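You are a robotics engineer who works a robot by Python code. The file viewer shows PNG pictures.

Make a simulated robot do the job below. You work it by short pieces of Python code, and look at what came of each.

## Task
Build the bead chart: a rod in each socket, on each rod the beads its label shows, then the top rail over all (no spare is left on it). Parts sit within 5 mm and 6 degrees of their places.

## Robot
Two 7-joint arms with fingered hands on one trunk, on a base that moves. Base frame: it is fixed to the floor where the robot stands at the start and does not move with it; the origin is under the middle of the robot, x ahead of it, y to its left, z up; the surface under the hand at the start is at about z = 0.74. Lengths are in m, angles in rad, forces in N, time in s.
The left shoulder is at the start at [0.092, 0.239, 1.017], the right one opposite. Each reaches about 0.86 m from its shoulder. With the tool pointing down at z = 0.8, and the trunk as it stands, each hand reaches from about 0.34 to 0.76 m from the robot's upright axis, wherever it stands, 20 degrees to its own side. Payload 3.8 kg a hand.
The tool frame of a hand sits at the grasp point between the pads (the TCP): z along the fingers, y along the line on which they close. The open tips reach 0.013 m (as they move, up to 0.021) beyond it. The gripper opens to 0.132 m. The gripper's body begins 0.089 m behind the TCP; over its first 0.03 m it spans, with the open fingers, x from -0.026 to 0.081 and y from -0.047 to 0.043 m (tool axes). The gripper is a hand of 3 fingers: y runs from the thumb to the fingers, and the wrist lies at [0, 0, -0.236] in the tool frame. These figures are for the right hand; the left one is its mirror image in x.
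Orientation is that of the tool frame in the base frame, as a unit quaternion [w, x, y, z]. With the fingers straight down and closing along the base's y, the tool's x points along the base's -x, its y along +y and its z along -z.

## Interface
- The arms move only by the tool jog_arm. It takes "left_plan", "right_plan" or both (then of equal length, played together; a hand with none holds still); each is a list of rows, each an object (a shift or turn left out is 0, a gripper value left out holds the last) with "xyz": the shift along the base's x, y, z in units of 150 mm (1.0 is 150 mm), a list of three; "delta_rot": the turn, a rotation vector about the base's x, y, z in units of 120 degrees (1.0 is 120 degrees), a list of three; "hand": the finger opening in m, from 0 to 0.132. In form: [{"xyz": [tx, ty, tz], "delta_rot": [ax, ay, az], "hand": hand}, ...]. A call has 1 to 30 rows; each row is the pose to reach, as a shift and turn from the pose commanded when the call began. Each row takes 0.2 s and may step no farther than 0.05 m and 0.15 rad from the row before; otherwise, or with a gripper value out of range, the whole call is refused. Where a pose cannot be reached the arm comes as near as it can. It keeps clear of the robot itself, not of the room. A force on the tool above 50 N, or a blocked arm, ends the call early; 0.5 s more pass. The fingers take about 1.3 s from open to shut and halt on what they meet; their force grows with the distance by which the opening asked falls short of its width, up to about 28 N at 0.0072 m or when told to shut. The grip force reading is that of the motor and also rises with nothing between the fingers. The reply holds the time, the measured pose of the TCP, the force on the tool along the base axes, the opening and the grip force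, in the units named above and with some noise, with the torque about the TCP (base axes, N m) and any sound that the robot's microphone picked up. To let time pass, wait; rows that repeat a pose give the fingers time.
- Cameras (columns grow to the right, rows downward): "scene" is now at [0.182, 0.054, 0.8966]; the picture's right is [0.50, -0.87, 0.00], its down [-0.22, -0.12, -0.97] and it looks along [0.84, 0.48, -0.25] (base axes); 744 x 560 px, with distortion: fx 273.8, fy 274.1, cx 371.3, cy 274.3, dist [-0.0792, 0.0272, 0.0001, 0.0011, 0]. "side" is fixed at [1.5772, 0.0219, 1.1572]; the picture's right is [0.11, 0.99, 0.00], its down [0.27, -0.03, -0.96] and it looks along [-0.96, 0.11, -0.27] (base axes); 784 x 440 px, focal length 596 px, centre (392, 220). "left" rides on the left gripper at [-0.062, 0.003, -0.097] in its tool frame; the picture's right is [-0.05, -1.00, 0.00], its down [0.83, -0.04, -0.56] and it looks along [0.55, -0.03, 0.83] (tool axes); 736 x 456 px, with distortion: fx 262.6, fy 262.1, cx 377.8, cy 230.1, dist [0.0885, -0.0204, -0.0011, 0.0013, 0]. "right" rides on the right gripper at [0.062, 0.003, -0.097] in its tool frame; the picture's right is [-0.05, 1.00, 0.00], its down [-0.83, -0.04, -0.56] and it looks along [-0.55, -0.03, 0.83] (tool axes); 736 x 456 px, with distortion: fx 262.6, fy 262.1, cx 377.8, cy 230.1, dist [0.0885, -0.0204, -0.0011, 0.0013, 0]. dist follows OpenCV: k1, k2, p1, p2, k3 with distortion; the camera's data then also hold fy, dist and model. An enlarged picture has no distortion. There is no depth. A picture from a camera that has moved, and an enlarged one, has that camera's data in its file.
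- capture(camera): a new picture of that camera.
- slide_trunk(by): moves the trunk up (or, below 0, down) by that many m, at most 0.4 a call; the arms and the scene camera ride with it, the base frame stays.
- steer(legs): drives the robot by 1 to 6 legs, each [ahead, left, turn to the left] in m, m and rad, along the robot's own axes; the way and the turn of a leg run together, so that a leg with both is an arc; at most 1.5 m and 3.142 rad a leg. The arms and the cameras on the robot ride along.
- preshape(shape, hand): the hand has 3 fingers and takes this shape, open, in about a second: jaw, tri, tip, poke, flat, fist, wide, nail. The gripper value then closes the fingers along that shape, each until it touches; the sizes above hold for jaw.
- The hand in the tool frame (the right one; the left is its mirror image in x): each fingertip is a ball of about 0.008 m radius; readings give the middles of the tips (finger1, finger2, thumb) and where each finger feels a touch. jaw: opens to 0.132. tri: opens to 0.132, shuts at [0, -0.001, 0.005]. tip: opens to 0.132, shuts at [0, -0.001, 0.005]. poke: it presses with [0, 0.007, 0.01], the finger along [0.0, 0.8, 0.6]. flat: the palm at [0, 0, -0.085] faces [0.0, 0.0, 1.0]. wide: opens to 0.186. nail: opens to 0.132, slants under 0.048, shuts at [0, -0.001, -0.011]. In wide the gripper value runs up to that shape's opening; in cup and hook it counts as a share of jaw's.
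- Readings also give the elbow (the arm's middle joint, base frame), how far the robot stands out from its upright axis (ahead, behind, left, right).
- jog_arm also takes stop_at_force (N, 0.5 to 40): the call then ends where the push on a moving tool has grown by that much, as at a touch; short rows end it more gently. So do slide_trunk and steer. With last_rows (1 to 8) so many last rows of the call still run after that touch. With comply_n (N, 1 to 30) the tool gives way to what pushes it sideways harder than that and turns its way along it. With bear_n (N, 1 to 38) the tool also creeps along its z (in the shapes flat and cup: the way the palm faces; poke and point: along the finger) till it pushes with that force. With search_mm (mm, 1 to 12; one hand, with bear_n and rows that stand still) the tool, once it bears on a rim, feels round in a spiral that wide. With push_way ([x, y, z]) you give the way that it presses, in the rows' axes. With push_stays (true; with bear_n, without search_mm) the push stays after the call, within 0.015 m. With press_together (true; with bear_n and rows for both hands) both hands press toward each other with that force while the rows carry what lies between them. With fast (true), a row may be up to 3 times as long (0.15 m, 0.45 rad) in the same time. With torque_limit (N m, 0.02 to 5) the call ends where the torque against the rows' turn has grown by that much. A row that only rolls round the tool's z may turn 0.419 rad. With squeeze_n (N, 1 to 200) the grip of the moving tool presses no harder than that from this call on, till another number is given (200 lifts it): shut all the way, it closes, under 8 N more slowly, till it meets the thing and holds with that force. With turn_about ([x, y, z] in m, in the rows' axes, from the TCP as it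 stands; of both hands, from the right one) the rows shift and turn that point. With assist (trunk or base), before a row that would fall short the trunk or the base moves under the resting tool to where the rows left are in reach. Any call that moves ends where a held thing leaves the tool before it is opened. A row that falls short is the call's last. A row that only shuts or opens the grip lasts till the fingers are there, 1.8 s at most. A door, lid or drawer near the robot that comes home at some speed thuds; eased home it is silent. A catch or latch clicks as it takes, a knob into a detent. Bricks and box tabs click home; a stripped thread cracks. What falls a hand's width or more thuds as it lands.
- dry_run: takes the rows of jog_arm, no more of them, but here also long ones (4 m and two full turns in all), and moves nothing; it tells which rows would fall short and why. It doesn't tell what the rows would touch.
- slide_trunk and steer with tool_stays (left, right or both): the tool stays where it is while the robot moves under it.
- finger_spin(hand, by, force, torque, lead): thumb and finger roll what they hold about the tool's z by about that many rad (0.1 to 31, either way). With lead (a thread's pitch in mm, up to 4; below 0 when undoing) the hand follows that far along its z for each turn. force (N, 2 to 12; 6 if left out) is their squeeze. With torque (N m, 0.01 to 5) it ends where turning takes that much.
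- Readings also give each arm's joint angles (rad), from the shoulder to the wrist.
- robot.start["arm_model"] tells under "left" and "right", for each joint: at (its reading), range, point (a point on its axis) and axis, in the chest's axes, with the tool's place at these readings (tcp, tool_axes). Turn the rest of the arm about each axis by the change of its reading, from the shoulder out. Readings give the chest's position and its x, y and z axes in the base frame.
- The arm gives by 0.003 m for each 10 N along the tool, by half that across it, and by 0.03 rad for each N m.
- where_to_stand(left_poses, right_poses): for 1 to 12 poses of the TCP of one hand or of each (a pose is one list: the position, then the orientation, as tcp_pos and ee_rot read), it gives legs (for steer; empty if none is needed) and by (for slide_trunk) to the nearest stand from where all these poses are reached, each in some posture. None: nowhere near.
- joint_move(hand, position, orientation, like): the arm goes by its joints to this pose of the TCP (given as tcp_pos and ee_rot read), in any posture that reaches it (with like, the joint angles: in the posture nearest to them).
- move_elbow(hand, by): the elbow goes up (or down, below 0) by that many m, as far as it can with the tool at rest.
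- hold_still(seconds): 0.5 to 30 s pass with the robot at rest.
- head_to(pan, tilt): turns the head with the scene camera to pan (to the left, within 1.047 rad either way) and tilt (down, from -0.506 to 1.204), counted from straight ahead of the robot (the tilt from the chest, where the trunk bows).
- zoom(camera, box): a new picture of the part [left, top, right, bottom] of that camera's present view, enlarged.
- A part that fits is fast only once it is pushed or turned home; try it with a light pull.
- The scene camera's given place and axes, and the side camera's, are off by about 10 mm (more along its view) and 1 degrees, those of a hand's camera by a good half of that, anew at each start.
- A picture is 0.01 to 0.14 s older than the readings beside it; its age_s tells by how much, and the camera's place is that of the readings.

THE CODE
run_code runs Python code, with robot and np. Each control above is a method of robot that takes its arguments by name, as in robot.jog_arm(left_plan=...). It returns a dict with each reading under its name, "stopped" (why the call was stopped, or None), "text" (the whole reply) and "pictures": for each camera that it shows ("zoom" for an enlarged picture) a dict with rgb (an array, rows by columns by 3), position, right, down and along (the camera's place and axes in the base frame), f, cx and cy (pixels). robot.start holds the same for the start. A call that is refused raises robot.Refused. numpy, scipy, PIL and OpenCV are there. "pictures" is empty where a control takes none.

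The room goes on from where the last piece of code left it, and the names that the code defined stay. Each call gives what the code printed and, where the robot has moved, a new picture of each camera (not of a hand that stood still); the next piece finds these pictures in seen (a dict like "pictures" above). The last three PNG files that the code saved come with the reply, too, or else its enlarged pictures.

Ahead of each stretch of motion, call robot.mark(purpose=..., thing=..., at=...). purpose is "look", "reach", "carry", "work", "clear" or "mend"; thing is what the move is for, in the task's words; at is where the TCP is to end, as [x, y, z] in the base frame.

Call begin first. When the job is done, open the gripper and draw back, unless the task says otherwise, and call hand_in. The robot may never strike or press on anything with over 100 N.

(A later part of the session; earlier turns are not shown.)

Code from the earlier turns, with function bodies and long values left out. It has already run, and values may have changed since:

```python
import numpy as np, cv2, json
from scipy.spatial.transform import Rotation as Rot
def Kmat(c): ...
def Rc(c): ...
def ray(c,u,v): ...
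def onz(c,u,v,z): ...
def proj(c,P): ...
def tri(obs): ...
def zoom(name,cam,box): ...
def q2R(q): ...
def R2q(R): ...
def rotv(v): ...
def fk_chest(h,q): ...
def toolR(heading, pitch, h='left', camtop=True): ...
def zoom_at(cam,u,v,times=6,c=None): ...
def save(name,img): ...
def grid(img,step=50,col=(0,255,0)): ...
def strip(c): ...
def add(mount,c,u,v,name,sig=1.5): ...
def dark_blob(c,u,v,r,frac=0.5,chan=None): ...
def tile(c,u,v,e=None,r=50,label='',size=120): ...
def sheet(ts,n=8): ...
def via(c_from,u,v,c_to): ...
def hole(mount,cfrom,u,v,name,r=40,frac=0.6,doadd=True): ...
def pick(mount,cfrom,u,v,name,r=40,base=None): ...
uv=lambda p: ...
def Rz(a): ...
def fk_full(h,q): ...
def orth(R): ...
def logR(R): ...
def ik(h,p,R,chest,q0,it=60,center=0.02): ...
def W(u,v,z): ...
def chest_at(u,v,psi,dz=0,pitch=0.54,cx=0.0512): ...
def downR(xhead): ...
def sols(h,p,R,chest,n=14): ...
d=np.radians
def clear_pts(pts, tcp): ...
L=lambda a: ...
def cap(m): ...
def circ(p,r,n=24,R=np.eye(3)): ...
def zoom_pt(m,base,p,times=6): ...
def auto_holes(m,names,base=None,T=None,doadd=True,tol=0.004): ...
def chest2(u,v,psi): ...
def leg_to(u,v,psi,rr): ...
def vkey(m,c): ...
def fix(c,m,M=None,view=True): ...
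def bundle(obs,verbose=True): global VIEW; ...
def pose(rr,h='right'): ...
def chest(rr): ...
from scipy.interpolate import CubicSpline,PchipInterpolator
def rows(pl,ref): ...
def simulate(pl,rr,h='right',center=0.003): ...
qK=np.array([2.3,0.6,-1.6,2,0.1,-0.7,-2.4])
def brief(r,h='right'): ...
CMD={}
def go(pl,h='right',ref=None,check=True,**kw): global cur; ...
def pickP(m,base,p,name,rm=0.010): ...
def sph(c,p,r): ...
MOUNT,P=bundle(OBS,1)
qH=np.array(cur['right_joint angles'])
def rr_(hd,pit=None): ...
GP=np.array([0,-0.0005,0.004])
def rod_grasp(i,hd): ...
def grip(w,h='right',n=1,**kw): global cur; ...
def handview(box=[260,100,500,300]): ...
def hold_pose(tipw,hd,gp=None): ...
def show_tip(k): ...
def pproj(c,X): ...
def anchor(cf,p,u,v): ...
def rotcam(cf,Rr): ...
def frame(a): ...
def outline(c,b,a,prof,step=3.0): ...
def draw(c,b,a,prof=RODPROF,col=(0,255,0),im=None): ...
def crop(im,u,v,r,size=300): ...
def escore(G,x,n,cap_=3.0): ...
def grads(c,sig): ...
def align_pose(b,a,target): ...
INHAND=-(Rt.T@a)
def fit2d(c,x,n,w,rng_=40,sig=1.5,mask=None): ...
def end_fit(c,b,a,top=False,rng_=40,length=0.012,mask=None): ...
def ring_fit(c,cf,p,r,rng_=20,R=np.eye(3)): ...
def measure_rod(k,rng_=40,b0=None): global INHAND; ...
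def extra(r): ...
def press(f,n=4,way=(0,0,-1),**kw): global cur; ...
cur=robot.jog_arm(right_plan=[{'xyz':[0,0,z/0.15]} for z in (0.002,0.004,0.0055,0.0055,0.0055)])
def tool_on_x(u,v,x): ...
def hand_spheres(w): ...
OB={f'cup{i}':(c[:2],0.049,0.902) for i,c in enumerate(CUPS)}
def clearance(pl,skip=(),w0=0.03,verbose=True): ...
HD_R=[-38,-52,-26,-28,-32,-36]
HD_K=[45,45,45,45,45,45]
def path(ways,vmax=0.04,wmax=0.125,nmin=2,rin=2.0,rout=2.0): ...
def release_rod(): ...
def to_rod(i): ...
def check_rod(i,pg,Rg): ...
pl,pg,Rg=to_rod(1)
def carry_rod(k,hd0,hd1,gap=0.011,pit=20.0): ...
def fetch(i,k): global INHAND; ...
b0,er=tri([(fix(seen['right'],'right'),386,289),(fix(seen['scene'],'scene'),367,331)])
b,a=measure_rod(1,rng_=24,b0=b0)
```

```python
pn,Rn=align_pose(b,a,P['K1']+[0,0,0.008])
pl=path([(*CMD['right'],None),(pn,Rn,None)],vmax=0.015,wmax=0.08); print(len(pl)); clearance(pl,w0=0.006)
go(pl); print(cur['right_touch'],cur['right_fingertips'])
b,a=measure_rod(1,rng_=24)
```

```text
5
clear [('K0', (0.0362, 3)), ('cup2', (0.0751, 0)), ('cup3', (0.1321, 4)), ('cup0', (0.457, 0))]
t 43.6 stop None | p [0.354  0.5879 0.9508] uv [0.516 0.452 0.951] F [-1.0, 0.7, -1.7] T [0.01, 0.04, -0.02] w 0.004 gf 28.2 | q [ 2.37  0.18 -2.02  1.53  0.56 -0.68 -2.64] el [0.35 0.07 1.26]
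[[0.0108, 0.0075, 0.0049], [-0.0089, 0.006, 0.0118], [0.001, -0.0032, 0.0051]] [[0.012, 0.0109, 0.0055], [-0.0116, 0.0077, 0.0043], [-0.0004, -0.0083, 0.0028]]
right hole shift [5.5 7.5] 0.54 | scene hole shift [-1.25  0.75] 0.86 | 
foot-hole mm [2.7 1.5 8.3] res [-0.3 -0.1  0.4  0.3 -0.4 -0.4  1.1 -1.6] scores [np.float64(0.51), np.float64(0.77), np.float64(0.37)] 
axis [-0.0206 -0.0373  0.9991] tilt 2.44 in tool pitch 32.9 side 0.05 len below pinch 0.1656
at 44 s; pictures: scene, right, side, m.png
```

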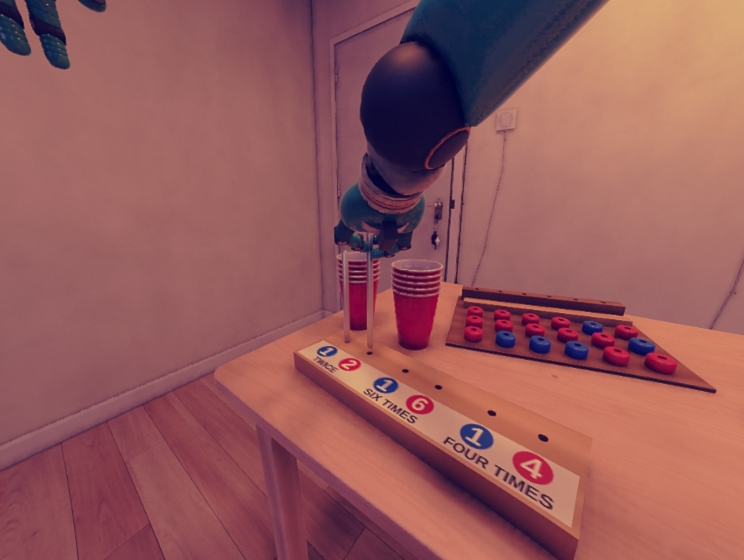

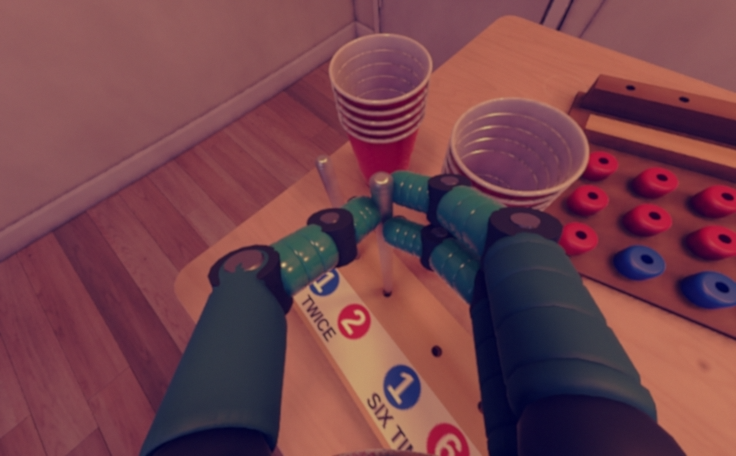

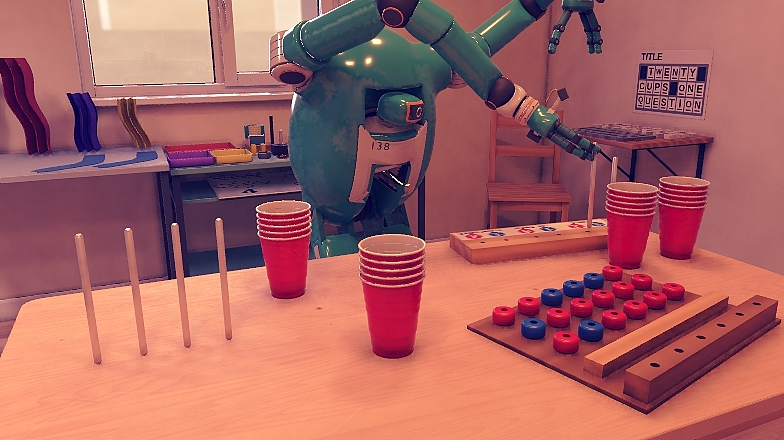

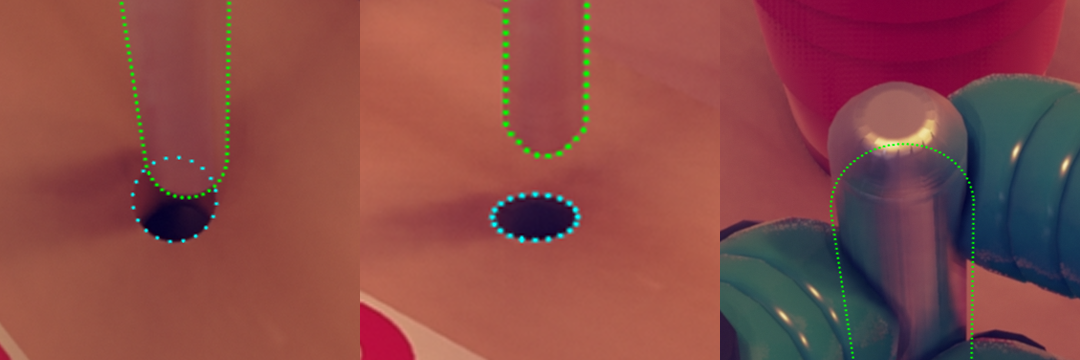

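```python
def seat_rod(k,b,a=None,lead=0.0005):
    pc,Rcm=CMD['right']; K=P[f'K{k}']; gap=b[2]-K[2]; fw=Rcm[:,2]*[1,1,0]; fw/=np.linalg.norm(fw)
    if a is None: pn,Rn=pc+(K-b)*[1,1,0],Rcm
    else: pn,Rn=align_pose(b,a,K+[0,0,gap])
    pn=pn-fw*lead; z0=pose(cur)[0][2]; dr=logR(Rn@Rcm.T)
    pl=[(pc+(pn-pc)*f-[0,0,dz],rotv(dr*f)@Rcm,None) for f,dz in ((0.6,gap*0.25),(1,gap*0.55),(1,gap-0.001))]
    pl+=[(pn-[0,0,gap+dz],Rn,None) for dz in (0.002,0.005,0.009,0.014,0.019,0.023,0.026,0.0285,0.031,0.0335,0.036)]
    go(pl,stop_at_force=7); extra(cur)
    print('depth in socket mm',round((z0-pose(cur)[0][2]-gap)*1000,1))
    T=[]
    for m in ('right','scene'):
        c,u,v=zoom_pt(m,cap(m),K+[0,0,0.008]); T.append(crop(c['rgb'],u,v,180,360))
    save('m',np.hstack(T))
seat_rod(1,b)
```

```text
t 46.7 stop stopped in row 13 (right hand): the force on the tool changed by as much as was asked; the commanded pose now lies on the row's line, as far along as the tool got | p [0.3494 0.5867 0.9165] uv [0.511 0.453 0.916] F [-0.8, -0.2, 1.6] T [-0.01, 0.01, 0.01] w 0.004 gf 27.9 | q [ 2.31  0.15 -2.04  1.51  0.49 -0.7  -2.61] el [0.36 0.08 1.23]
    ['right_touch: [[0.0104, 0.0058, 0.0031], [-0.0094, 0.0061, 0.0128], [0.0011, -0.0025, 0.0049]]', "stopped in row 13 (right hand): the force on the tool changed by as much as was asked; the commanded pose now lies on the row's line, as far along as the tool got"]
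depth in socket mm 26.0
at 47 s; pictures: scene, right, side, m.png
```

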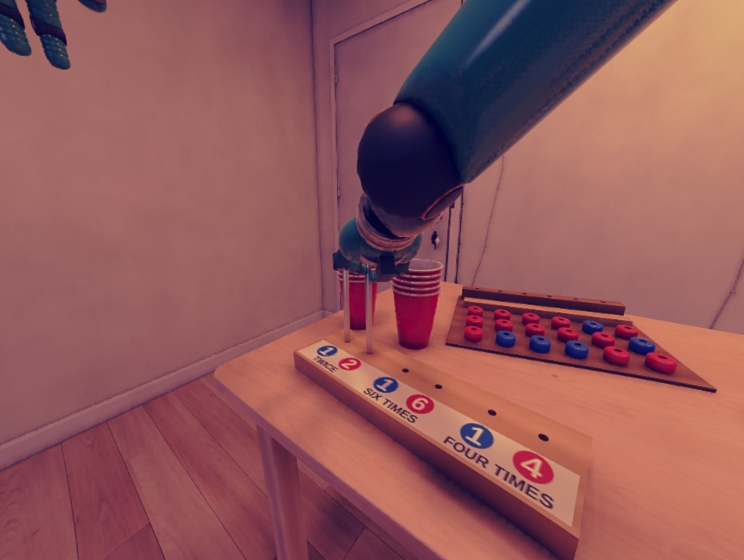

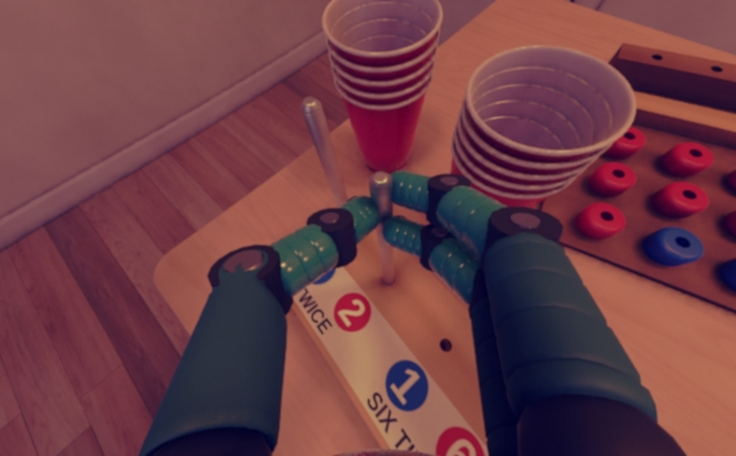

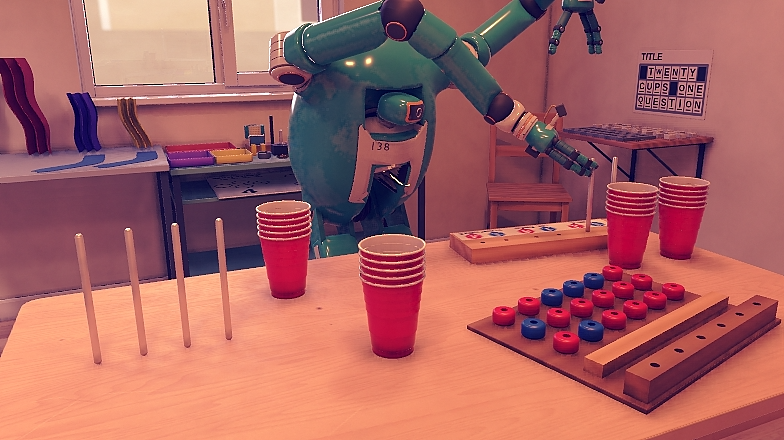

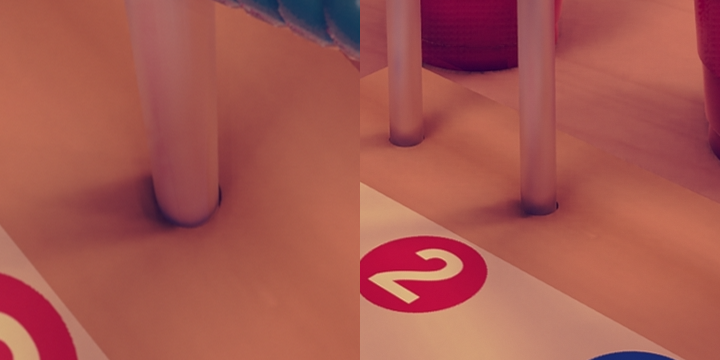

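```python
OB['K1']=(P['K1'][:2],0.006,0.94)
PITCH=5; ch=chest(cur)
for i,hs in ((2,(-15,-10,-5)),(3,(-25,-18)),(4,(-30,-22)),(5,(-35,-28))):
    for hd in hs:
        pg,Rg=rod_grasp(i,hd); q,e,m,pts=ik('right',pg,Rg,ch,qH,it=40,center=0.02)
        print(i,hd,f'e{e*1000:.0f} m{m:.2f} c{clear_pts(pts,pg):.3f}',uv(pts[3]).round(2),q.round(2),end=' '); clearance([(pg-Rg[:,2]*0.04+[0,0,0.018],Rg,0.03),(pg,Rg,0.03)],skip=[f'R{j}' for j in range(i+1)])
for k in (2,3,4,5):
    for hd in (40,50):
        Rk=rr_(hd,6); pk=P[f'K{k}']+[0,0,0.142]; q,e,m,pts=ik('right',pk,Rk,ch,qK,it=40,center=0.02)
        print(k,hd,f'e{e*1000:.0f} m{m:.2f} c{clear_pts(pts,pk):.3f}',uv(pts[3]).round(2),uv(pts[5]).round(2),q.round(2))
```

```text
2 -15 e0 m0.70 c-0.001 [ 0.22 -0.38  1.13] [ 1.01  1.6  -1.36  1.77 -0.56 -0.98 -2.3 ] clear [('cup0', (0.0086, 1)), ('R3', (0.0229, 1)), ('R4', (0.0765, 1)), ('R5', (0.1347, 1))]
2 -10 e0 m0.77 c0.013 [ 0.21 -0.38  1.13] [ 0.95  1.63 -1.31  1.74 -0.69 -0.88 -2.2 ] clear [('R3', (0.0194, 1)), ('cup0', (0.0222, 1)), ('R4', (0.0736, 1)), ('R5', (0.132, 1))]
2 -5 e0 m0.81 c0.026 [ 0.2  -0.39  1.13] [ 0.89  1.64 -1.27  1.7  -0.84 -0.8  -2.08] clear [('R3', (0.0159, 1)), ('cup0', (0.0309, 1)), ('R4', (0.0709, 1)), ('R5', (0.1281, 1))]
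3 -25 e0 m0.68 c0.017 [ 0.22 -0.38  1.13] [ 1.04  1.6  -1.38  1.68 -0.43 -1.02 -2.32] clear [('cup0', (0.0211, 1)), ('R4', (0.0256, 1)), ('R5', (0.0829, 1)), ('cup1', (0.198, 1))]
3 -18 e0 m0.80 c0.044 [ 0.21 -0.38  1.13] [ 0.95  1.63 -1.32  1.65 -0.6  -0.9  -2.2 ] clear [('R4', (0.0243, 1)), ('cup0', (0.0462, 1)), ('R5', (0.0783, 1)), ('cup1', (0.2054, 1))]
4 -30 e0 m0.73 c0.046 [ 0.22 -0.38  1.13] [ 1.02  1.6  -1.38  1.54 -0.4  -0.96 -2.27] clear [('R5', (0.0265, 1)), ('cup0', (0.0535, 1)), ('cup1', (0.2441, 1)), ('cup2', (0.7162, 0))]
4 -22 e0 m0.89 c0.079 [ 0.2  -0.39  1.13] [ 0.92  1.63 -1.31  1.5  -0.62 -0.83 -2.11] clear [('R5', (0.0248, 1)), ('cup0', (0.0858, 1)), ('cup1', (0.2514, 1)), ('cup2', (0.7546, 0))]
5 -35 e0 m0.77 c0.081 [ 0.22 -0.38  1.12] [ 1.02  1.57 -1.39  1.37 -0.37 -0.88 -2.23] clear [('cup0', (0.0856, 1)), ('cup1', (0.2899, 0)), ('cup2', (0.7502, 0)), ('K1', (0.7789, 0))]
5 -28 e0 m0.92 c0.100 [ 0.21 -0.38  1.12] [ 0.93  1.6  -1.33  1.34 -0.57 -0.77 -2.08] clear [('cup0', (0.1158, 1)), ('cup1', (0.2991, 1)), ('cup2', (0.783, 0)), ('K1', (0.81, 0))]
2 40 e0 m0.51 c0.111 [0.4  0.01 1.13] [0.33 0.23 0.94] [ 1.93  0.3  -1.95  1.74 -0.22 -1.29 -2.49]
2 50 e0 m0.53 c0.111 [ 0.41 -0.03  1.12] [0.36 0.2  0.94] [ 1.89  0.41 -1.94  1.76 -0.41 -1.07 -2.47]
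3 40 e0 m0.48 c0.111 [ 0.41 -0.04  1.12] [0.32 0.18 0.94] [ 1.88  0.45 -1.96  1.92 -0.31 -1.34 -2.52]
3 50 e0 m0.49 c0.111 [ 0.41 -0.08  1.12] [0.35 0.15 0.94] [ 1.83  0.57 -1.94  1.92 -0.49 -1.09 -2.51]
4 40 e0 m0.39 c0.111 [ 0.41 -0.12  1.11] [0.31 0.11 0.94] [ 1.77  0.68 -1.94  2.12 -0.46 -1.34 -2.6 ]
4 50 e0 m0.41 c0.111 [ 0.4  -0.16  1.11] [0.34 0.08 0.94] [ 1.72  0.8  -1.9   2.1  -0.63 -1.06 -2.57]
5 40 e0 m0.27 c0.111 [ 0.39 -0.19  1.09] [0.31 0.05 0.94] [ 1.65  0.87 -1.9   2.24 -0.59 -1.28 -2.66]
5 50 e0 m0.31 c0.111 [ 0.37 -0.23  1.1 ] [0.34 0.02 0.94] [ 1.6   0.99 -1.85  2.2  -0.74 -0.97 -2.6 ]
at 47 s; pictures: none, as the robot has not moved
```

```python
HD_R=[-38,-52,-8,-20,-25,-30]; HD_K=[45,45,48,48,50,50]
def to_rod(i):
    pc,Rcm=CMD['right']; pg,Rg=rod_grasp(i,HD_R[i]); a=uv(pc)
    ways=[(pc,Rcm,0.03)]
    if a[1]>0.3: ways.append((W(a[0]+0.05,a[1]-0.17,0.985),rr_(35,14),0.03))
    ways+=[(W(0.62,-0.04,0.99),rr_(10,12),0.03)]
    ways.append((W(0.605,uv(pg)[1]+0.10,0.975),rr_(HD_R[i]*0.8,9),0.03))
    ways+=[(pg-Rg[:,2]*0.04+[0,0,0.018],Rg,0.03),(pg,Rg,0.03)]
    return path(ways,vmax=0.044,wmax=0.125,rout=5),pg,Rg
release_rod()
pl,pg,Rg=to_rod(2); print(len(pl)); simulate(pl,cur); assert clearance(pl)>0.006
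robot.mark(purpose='reach',thing='rod',at=L(pg)); go(pl); check_rod(2,pg,Rg)
```

```text
t 48.9 stop None | p [0.3447 0.574  0.9647] uv [0.503 0.442 0.965] F [0.8, -0.5, 0.5] T [-0.01, 0.02, -0.02] w 0.0288 gf 0.2 | q [ 2.42  0.22 -2.02  1.62  0.57 -0.7  -2.62] el [0.35 0.07 1.27]
24
0 [0.5  0.43 0.97] [ 2.41  0.25 -2.02  1.66  0.52 -0.74 -2.59] e0 m0.41 c0.18 [0.35 0.06 1.27]
3 [0.54 0.32 0.98] [ 2.29  0.51 -2.07  1.97  0.12 -1.08 -2.41] e0 m0.50 c0.20 [ 0.39 -0.03  1.26]
6 [0.57 0.2  0.99] [ 2.2   0.8  -2.14  2.15 -0.1  -1.21 -2.37] e0 m0.36 c0.19 [ 0.39 -0.13  1.25]
9 [0.6  0.08 0.99] [ 2.14  1.09 -2.18  2.22 -0.17 -1.18 -2.42] e0 m0.29 c0.18 [ 0.36 -0.22  1.24]
12 [ 0.62 -0.05  0.99] [ 2.07  1.38 -2.18  2.24 -0.22 -1.13 -2.49] e0 m0.27 c0.11 [ 0.31 -0.3   1.23]
15 [ 0.61 -0.17  0.98] [ 1.91  1.64 -2.11  2.24 -0.32 -1.1  -2.5 ] e0 m0.27 c0.06 [ 0.24 -0.36  1.21]
18 [ 0.6  -0.29  0.96] [ 1.65  1.81 -2.03  2.08 -0.58 -0.98 -2.27] e0 m0.43 c0.03 [ 0.19 -0.38  1.2 ]
21 [ 0.63 -0.35  0.92] [ 1.43  1.68 -1.93  1.79 -0.75 -0.97 -2.03] e0 m0.64 c0.02 [ 0.22 -0.38  1.17]
23 [ 0.64 -0.35  0.91] [ 1.37  1.64 -1.85  1.73 -0.75 -0.94 -2.03] e0 m0.72 c0.02 [ 0.23 -0.37  1.16]
clear [('R2', (0.0095, 22)), ('R3', (0.018, 23)), ('K1', (0.0252, 0)), ('cup0', (0.0259, 21))]
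t 54.1 stop None | p [ 0.7208 -0.1339  0.9098] uv [ 0.646 -0.347  0.91 ] F [0.5, -1.0, 0.5] T [0.03, 0.0, -0.02] w 0.0288 gf 0.0 | q [ 1.55  1.61 -2.08  1.72 -0.73 -0.99 -1.98] el [ 0.24 -0.36  1.17]
err [0.8 1.4 1. ] [ 0.0001  0.0008 -0.0035] rod in tool [-1.1  0.8  3.1]
at 54 s; pictures: scene, right, side, a.png
```

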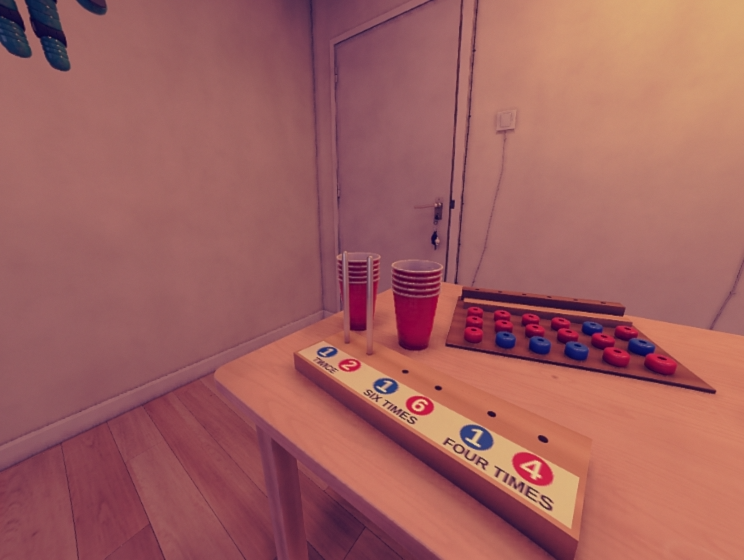

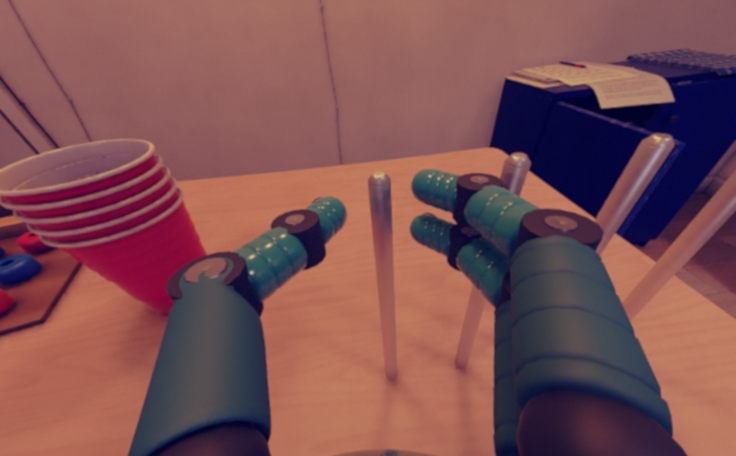

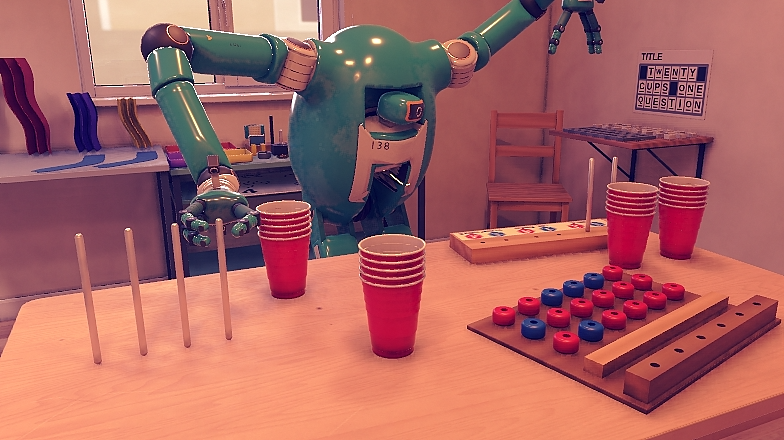

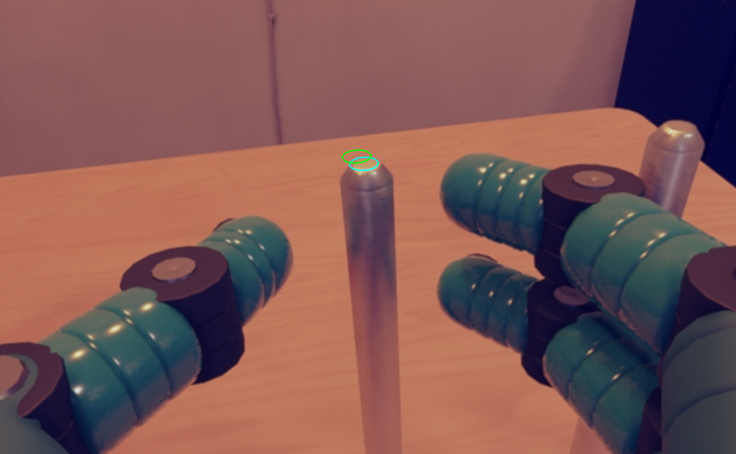

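```python
def carry_rod(k,hd0,hd1,gap=0.012,pit=6.0):
    pc,Rcm=CMD['right']; Re=rr_(hd1,pit); pe=P[f'K{k}']+[0,0,gap+0.168]-Re@GP
    a=uv(pc); b=uv(pe); ways=[(pc,Rcm,None),(pc+[0,0,0.05],Rcm,None)]
    ways.append((W(0.648,-0.24,0.985),rr_(0.5*(hd0+5),5),None))
    ways+=[(W(0.635,-0.04,0.985),rr_(12,5),None)]
    if b[1]>0.3: ways.append((W(b[0]+0.04,b[1]-0.13,0.984),rr_(hd1-10,pit),None))
    ways+=[(pe+[0,0,0.018],Re,None),(pe,Re,None)]
    return path(ways,vmax=0.044,wmax=0.125,rin=3,rout=4),pe,Re
def fetch(i,k,pit=6.0):
    global INHAND
    robot.mark(purpose='reach',thing='rod',at=L(CMD['right'][0])); grip(0.0,squeeze_n=15); OB.pop(f'R{i}',None)
    assert 0.003<cur['right_grip_width']<0.011 and len(cur.get('right_touch',[]))==3
    pl,pe,Re=carry_rod(k,HD_R[i],HD_K[k],pit=pit); print(len(pl)); assert clearance(pl,w0=0.006)>0.005
    robot.mark(purpose='carry',thing='rod',at=L(pe-[0,0,0.038])); go(pl); print(cur['right_touch'],cur['right_fingertips'])
    INHAND=np.array([-np.cos(d(pit)),0,np.sin(d(pit))])
    return measure_rod(k,rng_=40)
b,a=fetch(2,2)
```

```text
t 55.8 stop None | p [ 0.7206 -0.1341  0.9098] uv [ 0.646 -0.347  0.91 ] F [0.8, 0.5, -0.7] T [-0.02, -0.04, 0.05] w 0.0049 gf 14.7 | q [ 1.55  1.61 -2.08  1.72 -0.73 -0.99 -1.98] el [ 0.24 -0.36  1.17]
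   tips [[0.0124, 0.0109, 0.0048], [-0.0133, 0.0113, 0.0056], [0.001, -0.0087, 0.0036]] ['right_touch: [[0.0103, 0.0057, 0.0031], [-0.0116, 0.0055, 0.0039], [0.0006, -0.003, 0.0033]]']
23
clear [('R3', (0.0253, 0)), ('cup0', (0.0308, 0)), ('K1', (0.054, 22)), ('R4', (0.082, 0))]
t 60.8 stop None | p [0.3684 0.5179 0.9557] uv [0.508 0.381 0.956] F [-0.2, -0.3, -0.2] T [0.03, 0.01, 0.03] w 0.0048 gf 14.8 | q [ 1.88  0.46 -1.81  1.84 -0.31 -1.1  -2.63] el [ 0.41 -0.05  1.13]
[[0.0109, 0.0058, 0.0034], [-0.0126, 0.0064, 0.0042], [0.0004, -0.0026, 0.0034]] [[0.0124, 0.0109, 0.0048], [-0.0133, 0.0113, 0.0056], [0.001, -0.0087, 0.0036]]
right hole shift [3. 6.] 0.55 | scene hole shift [-1.   -0.75] 0.88 | 
foot-hole mm [-1.5 -1.6 11.4] res [-0.  -0.2  0.1  0.6  0.1 -0.6 -0.2 -0.5] scores [np.float64(0.6), np.float64(0.82), np.float64(0.35)] 
axis [0.0098 0.0043 0.9999] tilt 0.61 in tool pitch 5.25 side 0.61 len below pinch 0.169
at 61 s; pictures: scene, right, side, m.png
```

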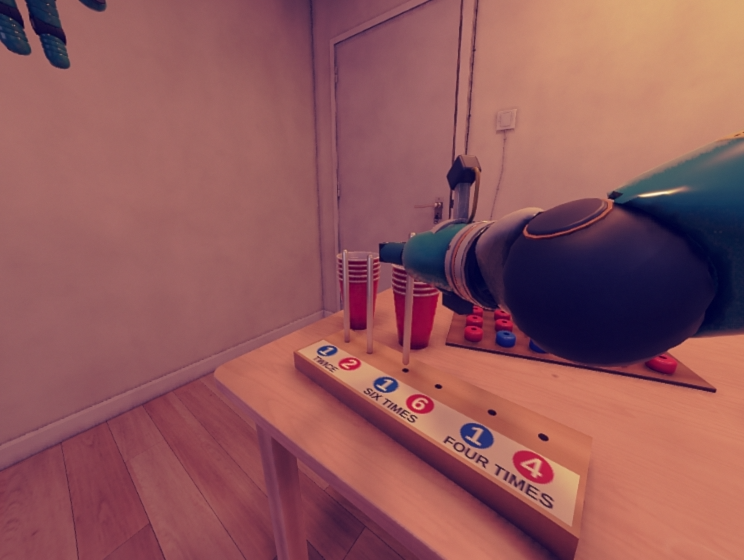

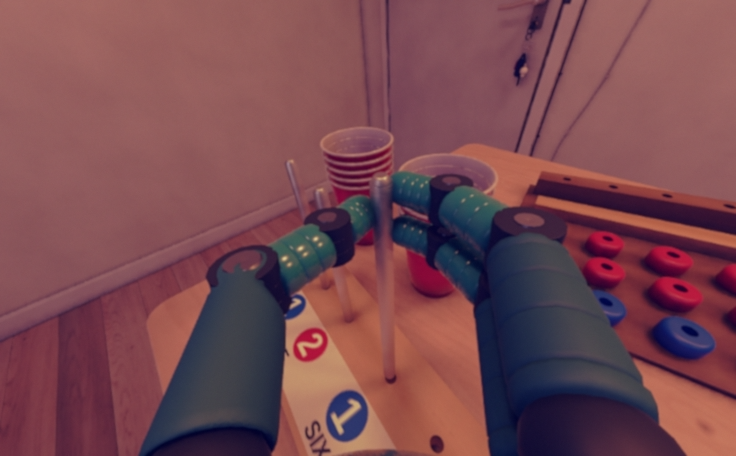

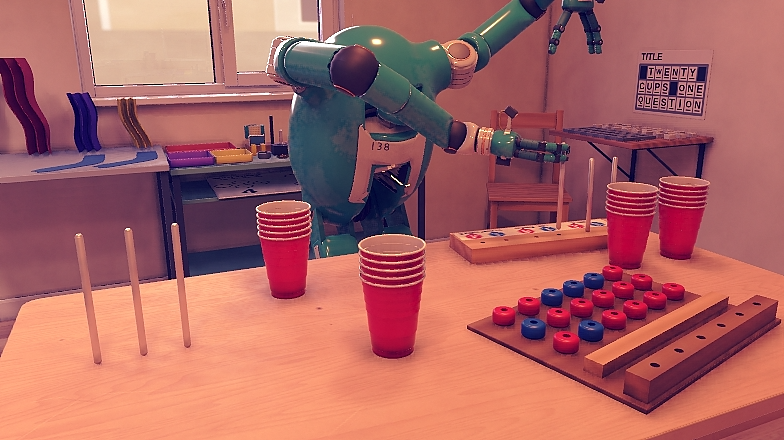

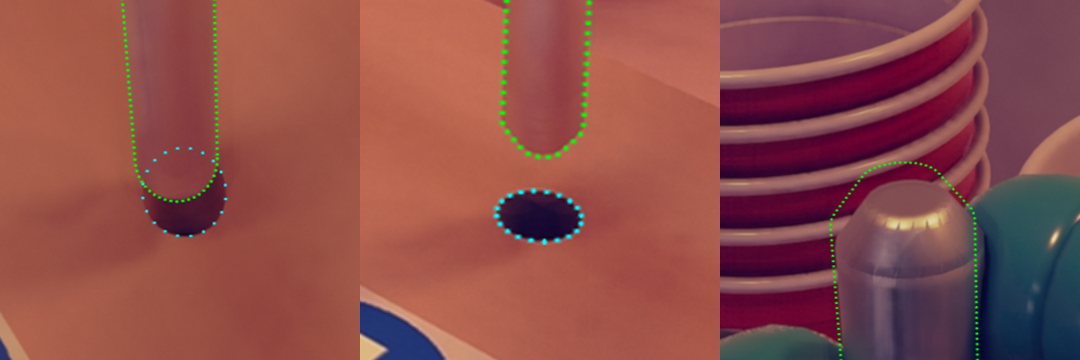

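```python
seat_rod(2,b,lead=0)
```

```text
t 64.1 stop stopped in row 14 (right hand): the force on the tool changed by as much as was asked; the commanded pose now lies on the row's line, as far along as the tool got | p [0.3707 0.5208 0.9181] uv [0.511 0.383 0.918] F [-0.1, -0.8, 2.6] T [0.03, 0.0, 0.01] w 0.0049 gf 15.0 | q [ 1.81  0.42 -1.84  1.76 -0.39 -1.09 -2.59] el [ 0.41 -0.04  1.1 ]
    ['right_touch: [[0.0112, 0.0067, 0.0021], [-0.012, 0.0058, 0.0038], [0.0002, -0.0025, 0.0028]]', "stopped in row 14 (right hand): the force on the tool changed by as much as was asked; the commanded pose now lies on the row's line, as far along as the tool got"]
depth in socket mm 26.2
at 64 s; pictures: scene, right, side, m.png
```

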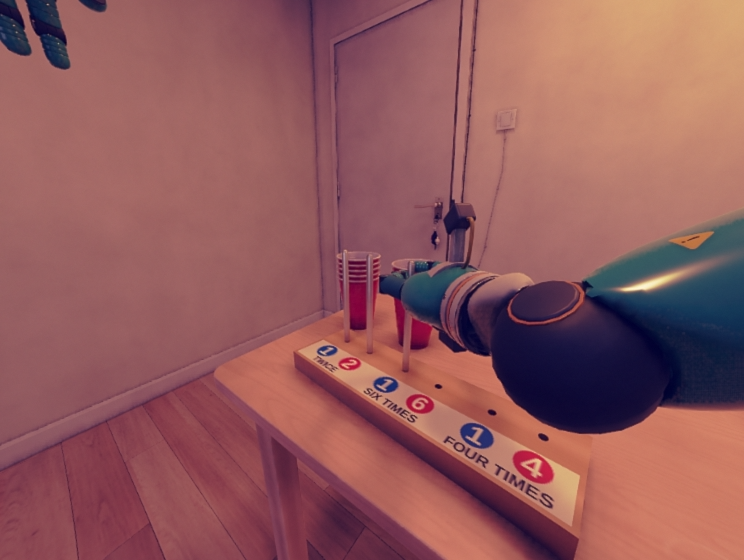

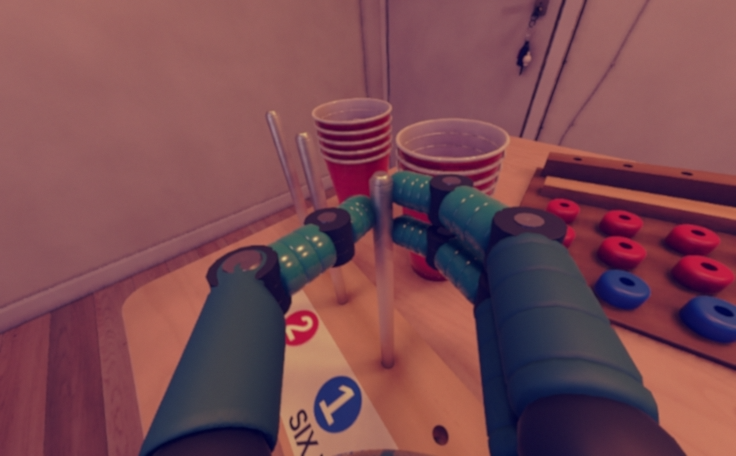

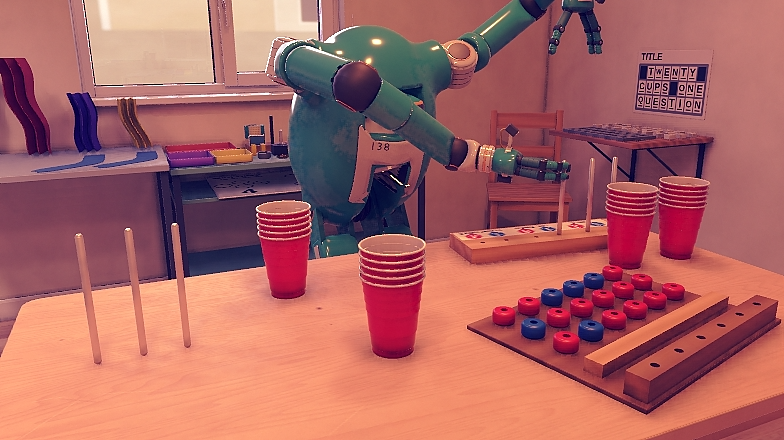

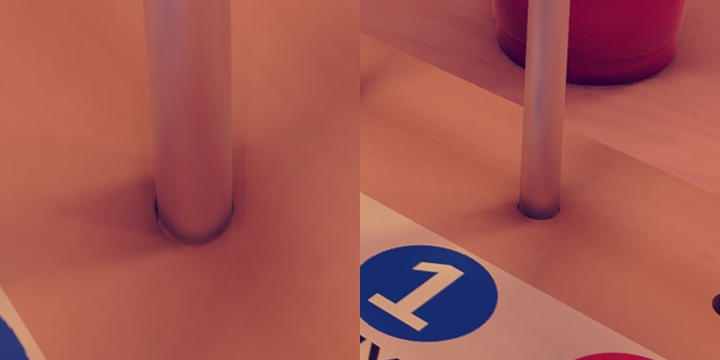

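```python
def to_rod(i):
    pc,Rcm=CMD['right']; pg,Rg=rod_grasp(i,HD_R[i]); a=uv(pc)
    ways=[(pc,Rcm,0.03)]
    if a[1]>0.3: ways.append((W(a[0]+0.055,a[1]-0.17,0.985),rr_(38,6),0.03))
    ways+=[(W(0.62,-0.04,0.99),rr_(14,6),0.03)]
    ways.append((W(0.605,uv(pg)[1]+0.11,0.978),rr_(HD_R[i]*0.8,6),0.03))
    ways+=[(pg-Rg[:,2]*0.04+[0,0,0.018],Rg,0.03),(pg,Rg,0.03)]
    return path(ways,vmax=0.044,wmax=0.125,rout=5),pg,Rg
GP=np.array([0,-0.0005,0.0036])
def next_rod(i):
    OB[f'K{i-1}']=(P[f'K{i-1}'][:2],0.006,0.94)
    release_rod()
    pl,pg,Rg=to_rod(i); print(len(pl)); assert clearance(pl)>0.006
    robot.mark(purpose='reach',thing='rod',at=L(pg)); go(pl); check_rod(i,pg,Rg)
next_rod(3)
```

```text
t 66.4 stop None | p [0.3635 0.5087 0.9658] uv [0.501 0.374 0.966] F [0.1, 0.4, 0.5] T [-0.02, 0.02, -0.01] w 0.0301 gf 0.2 | q [ 1.89  0.49 -1.8   1.9  -0.29 -1.12 -2.65] el [ 0.41 -0.06  1.13]
23
clear [('R3', (0.01, 22)), ('K2', (0.022, 0)), ('R4', (0.0245, 22)), ('cup0', (0.0387, 17))]
t 71.3 stop None | p [ 0.7376 -0.1935  0.9055] uv [ 0.644 -0.409  0.906] F [0.6, 0.8, 0.4] T [0.01, 0.01, -0.04] w 0.0301 gf 0.2 | q [ 1.54  1.6  -2.08  1.66 -0.54 -1.03 -2.02] el [ 0.24 -0.36  1.17]
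err [ 0.  -1.6 -3.2] [0.0027 0.0018 0.0046] rod in tool [ 3.2 -2.1  3.2]
at 71 s; pictures: scene, right, side, a.png
```

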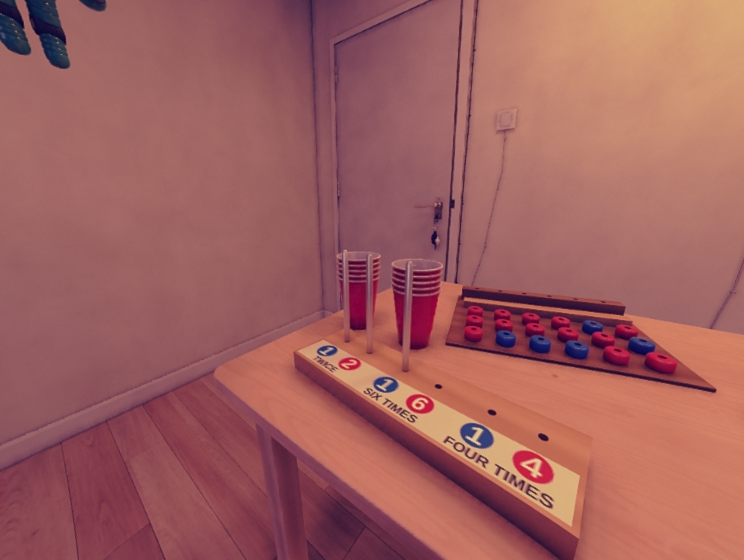

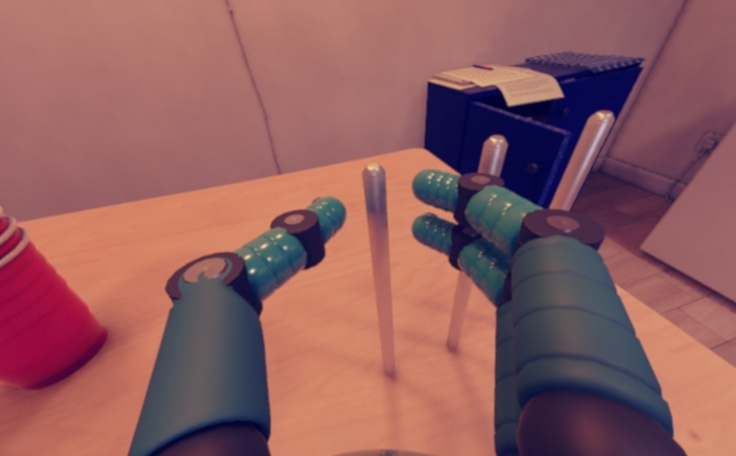

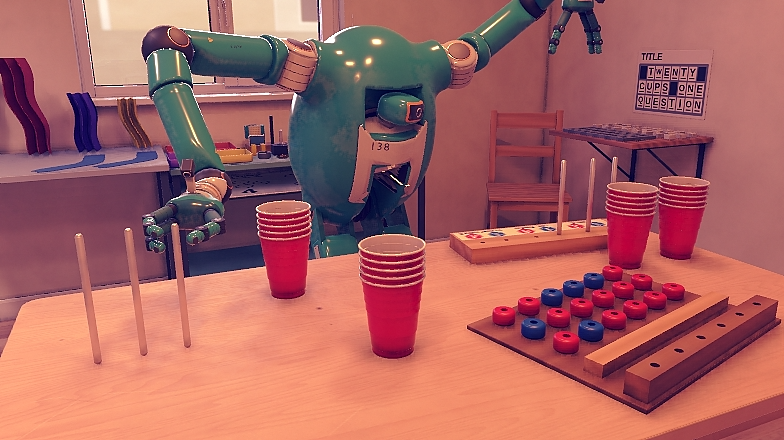

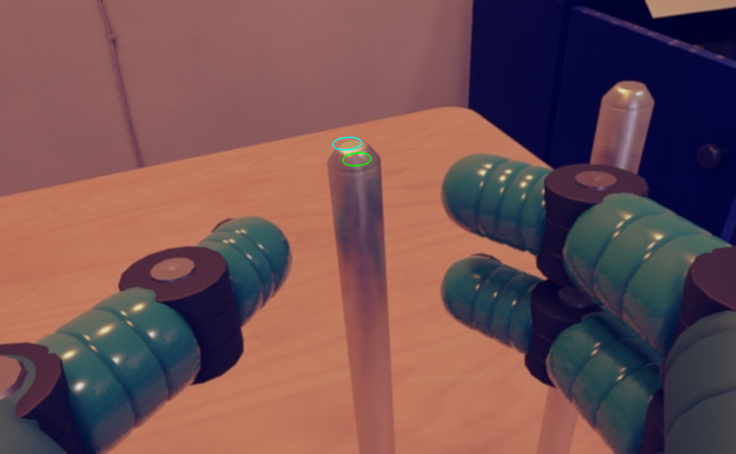

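```python
b,a=fetch(3,3,pit=5.3)
```

```text
t 72.8 stop None | p [ 0.7372 -0.1945  0.9073] uv [ 0.643 -0.409  0.907] F [0.0, 0.2, 0.3] T [-0.03, 0.01, 0.03] w 0.0049 gf 15.3 | q [ 1.54  1.6  -2.08  1.65 -0.54 -1.03 -2.02] el [ 0.24 -0.36  1.17]
   tips [[0.0121, 0.0126, 0.0051], [-0.0122, 0.0122, 0.0044], [0.0002, -0.0094, 0.0043]] ['right_touch: [[0.0123, 0.0068, 0.0041], [-0.0111, 0.0064, 0.0059], [-0.0004, -0.0031, 0.0046]]']
23
clear [('R4', (0.0315, 0)), ('K2', (0.037, 22)), ('cup0', (0.0413, 0)), ('R5', (0.0876, 0))]
t 77.9 stop None | p [0.3797 0.463  0.9546] uv [0.502 0.326 0.955] F [1.4, 0.8, -0.5] T [0.0, 0.0, -0.02] w 0.004 gf 15.4 | q [ 1.86  0.62 -1.86  2.01 -0.41 -1.12 -2.6 ] el [ 0.41 -0.1   1.13]
[[0.0125, 0.0072, 0.0042], [-0.0113, 0.0062, 0.0068], [-0.0006, -0.003, 0.005]] [[0.0127, 0.012, 0.0057], [-0.0114, 0.0118, 0.0059], [0.0002, -0.0091, 0.0037]]
right hole shift [10.25 -1.5 ] 0.87 | scene hole shift [-1.5  -0.75] 0.88 | 
foot-hole mm [ 0.1  5.6 14.3] res [-0.6 -0.8  3.8  3.  -0.1 -0.5  0.3 -0.5] scores [np.float64(0.37), np.float64(0.81), np.float64(0.5)] 
axis [ 0.0104 -0.045   0.9989] tilt 2.65 in tool pitch 7.6 side 1.7 len below pinch 0.1651
at 78 s; pictures: scene, right, side, m.png
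```

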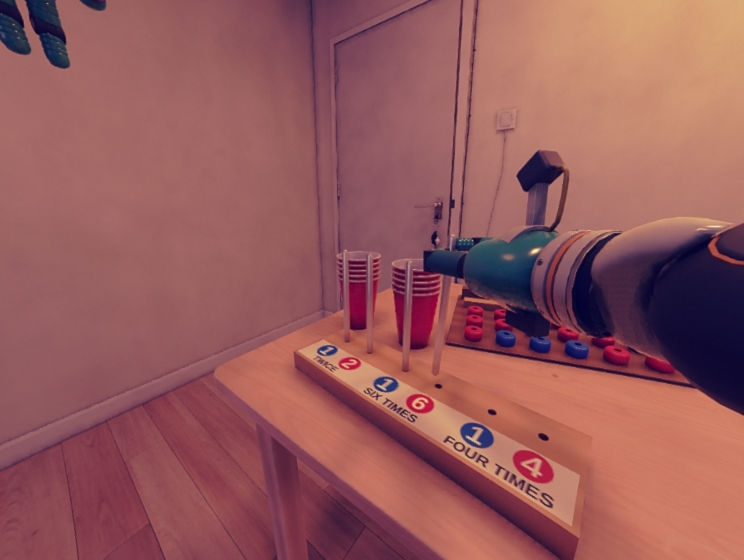

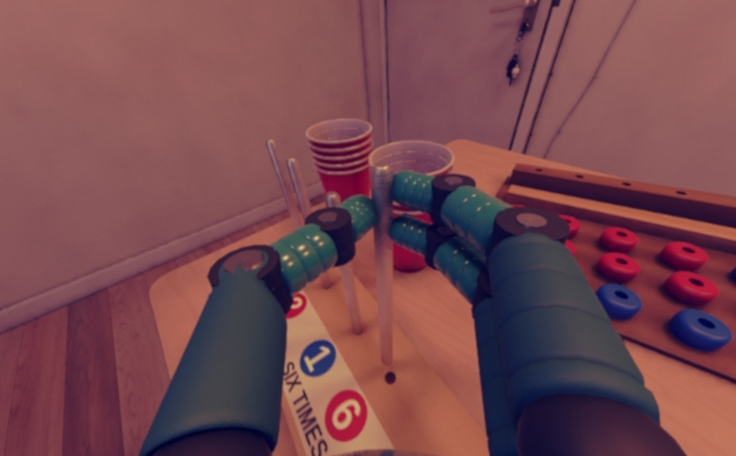

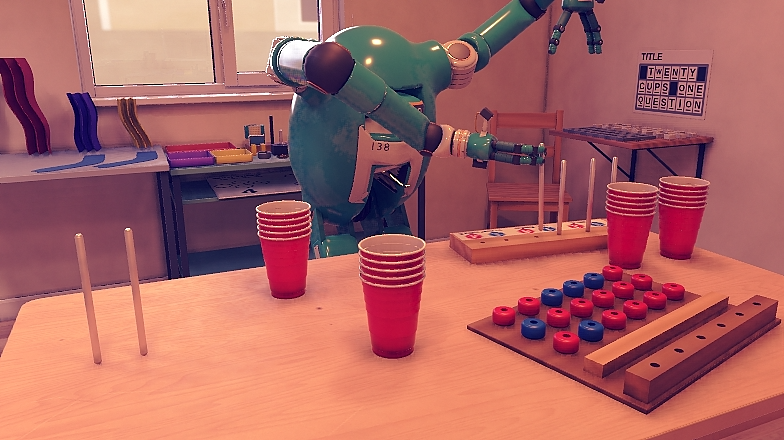

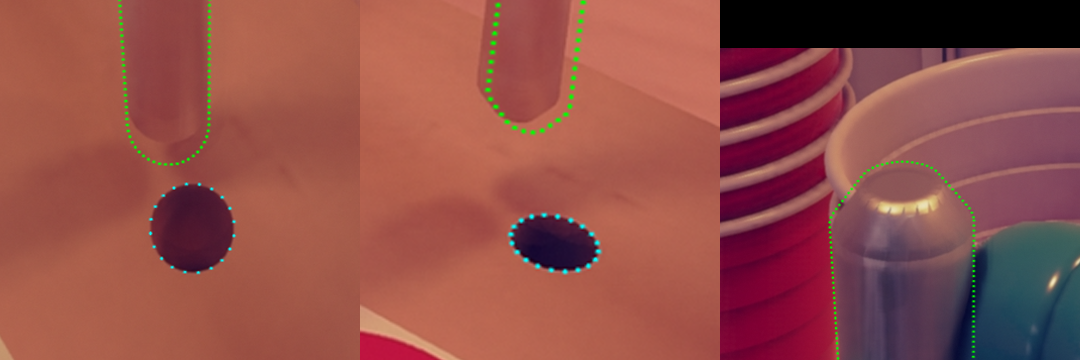

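```python
b,a=measure_rod(3,rng_=14,b0=b+[0.0005,0.0022,0.0])
```

```text
right hole shift [10.25 -1.5 ] 0.87 | scene hole shift [-1.5  -0.75] 0.88 | 
foot-hole mm [ 1.   8.  13.8] res [-0.2 -0.1  0.4 -0.  -0.1  0.2  0.3  0.2] scores [np.float64(0.6), np.float64(0.79), np.float64(0.47)] 
axis [ 0.0065 -0.0553  0.9984] tilt 3.19 in tool pitch 8.23 side 1.73 len below pinch 0.1658
at 78 s; pictures: m.png
```

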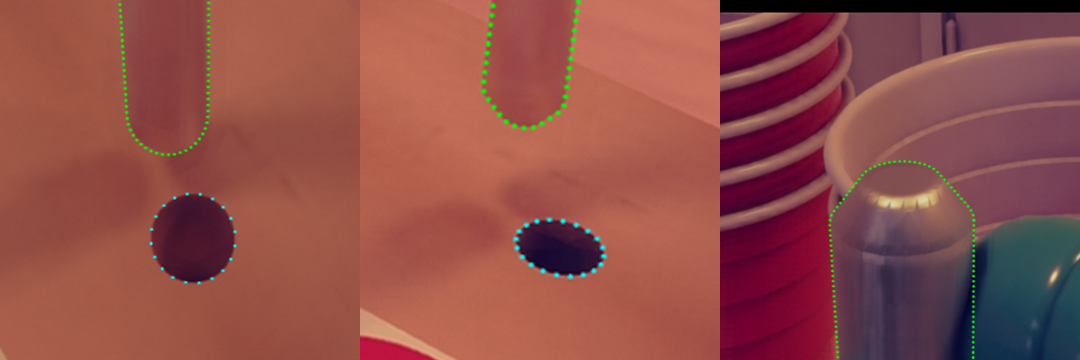

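```python
def upright(k,b,a,gap=0.008):
    pn,Rn=align_pose(b,a,P[f'K{k}']+[0,0,gap])
    go(path([(*CMD['right'],None),(pn,Rn,None)],vmax=0.015,wmax=0.08,nmin=3))
    return measure_rod(k,rng_=16)
b,a=upright(3,b,a)
```

```text
t 78.8 stop None | p [0.376  0.4638 0.9487] uv [0.499 0.328 0.949] F [-0.3, -0.7, 0.3] T [-0.02, -0.01, 0.01] w 0.004 gf 15.0 | q [ 1.89  0.61 -1.87  2.02 -0.34 -1.11 -2.64] el [ 0.41 -0.09  1.14]
right hole shift [8.75 3.25] 0.54 | scene hole shift [-1.25 -1.  ] 0.85 | 
foot-hole mm [0.4 0.4 6.9] res [ 0.  -0.3 -0.   0.7 -0.3 -0.7  0.7 -0.8] scores [np.float64(0.58), np.float64(0.65), np.float64(0.33)] 
axis [-0.0128 -0.0115  0.9999] tilt 0.99 in tool pitch 8.97 side 1.31 len below pinch 0.1664
at 79 s; pictures: scene, right, side, m.png
```

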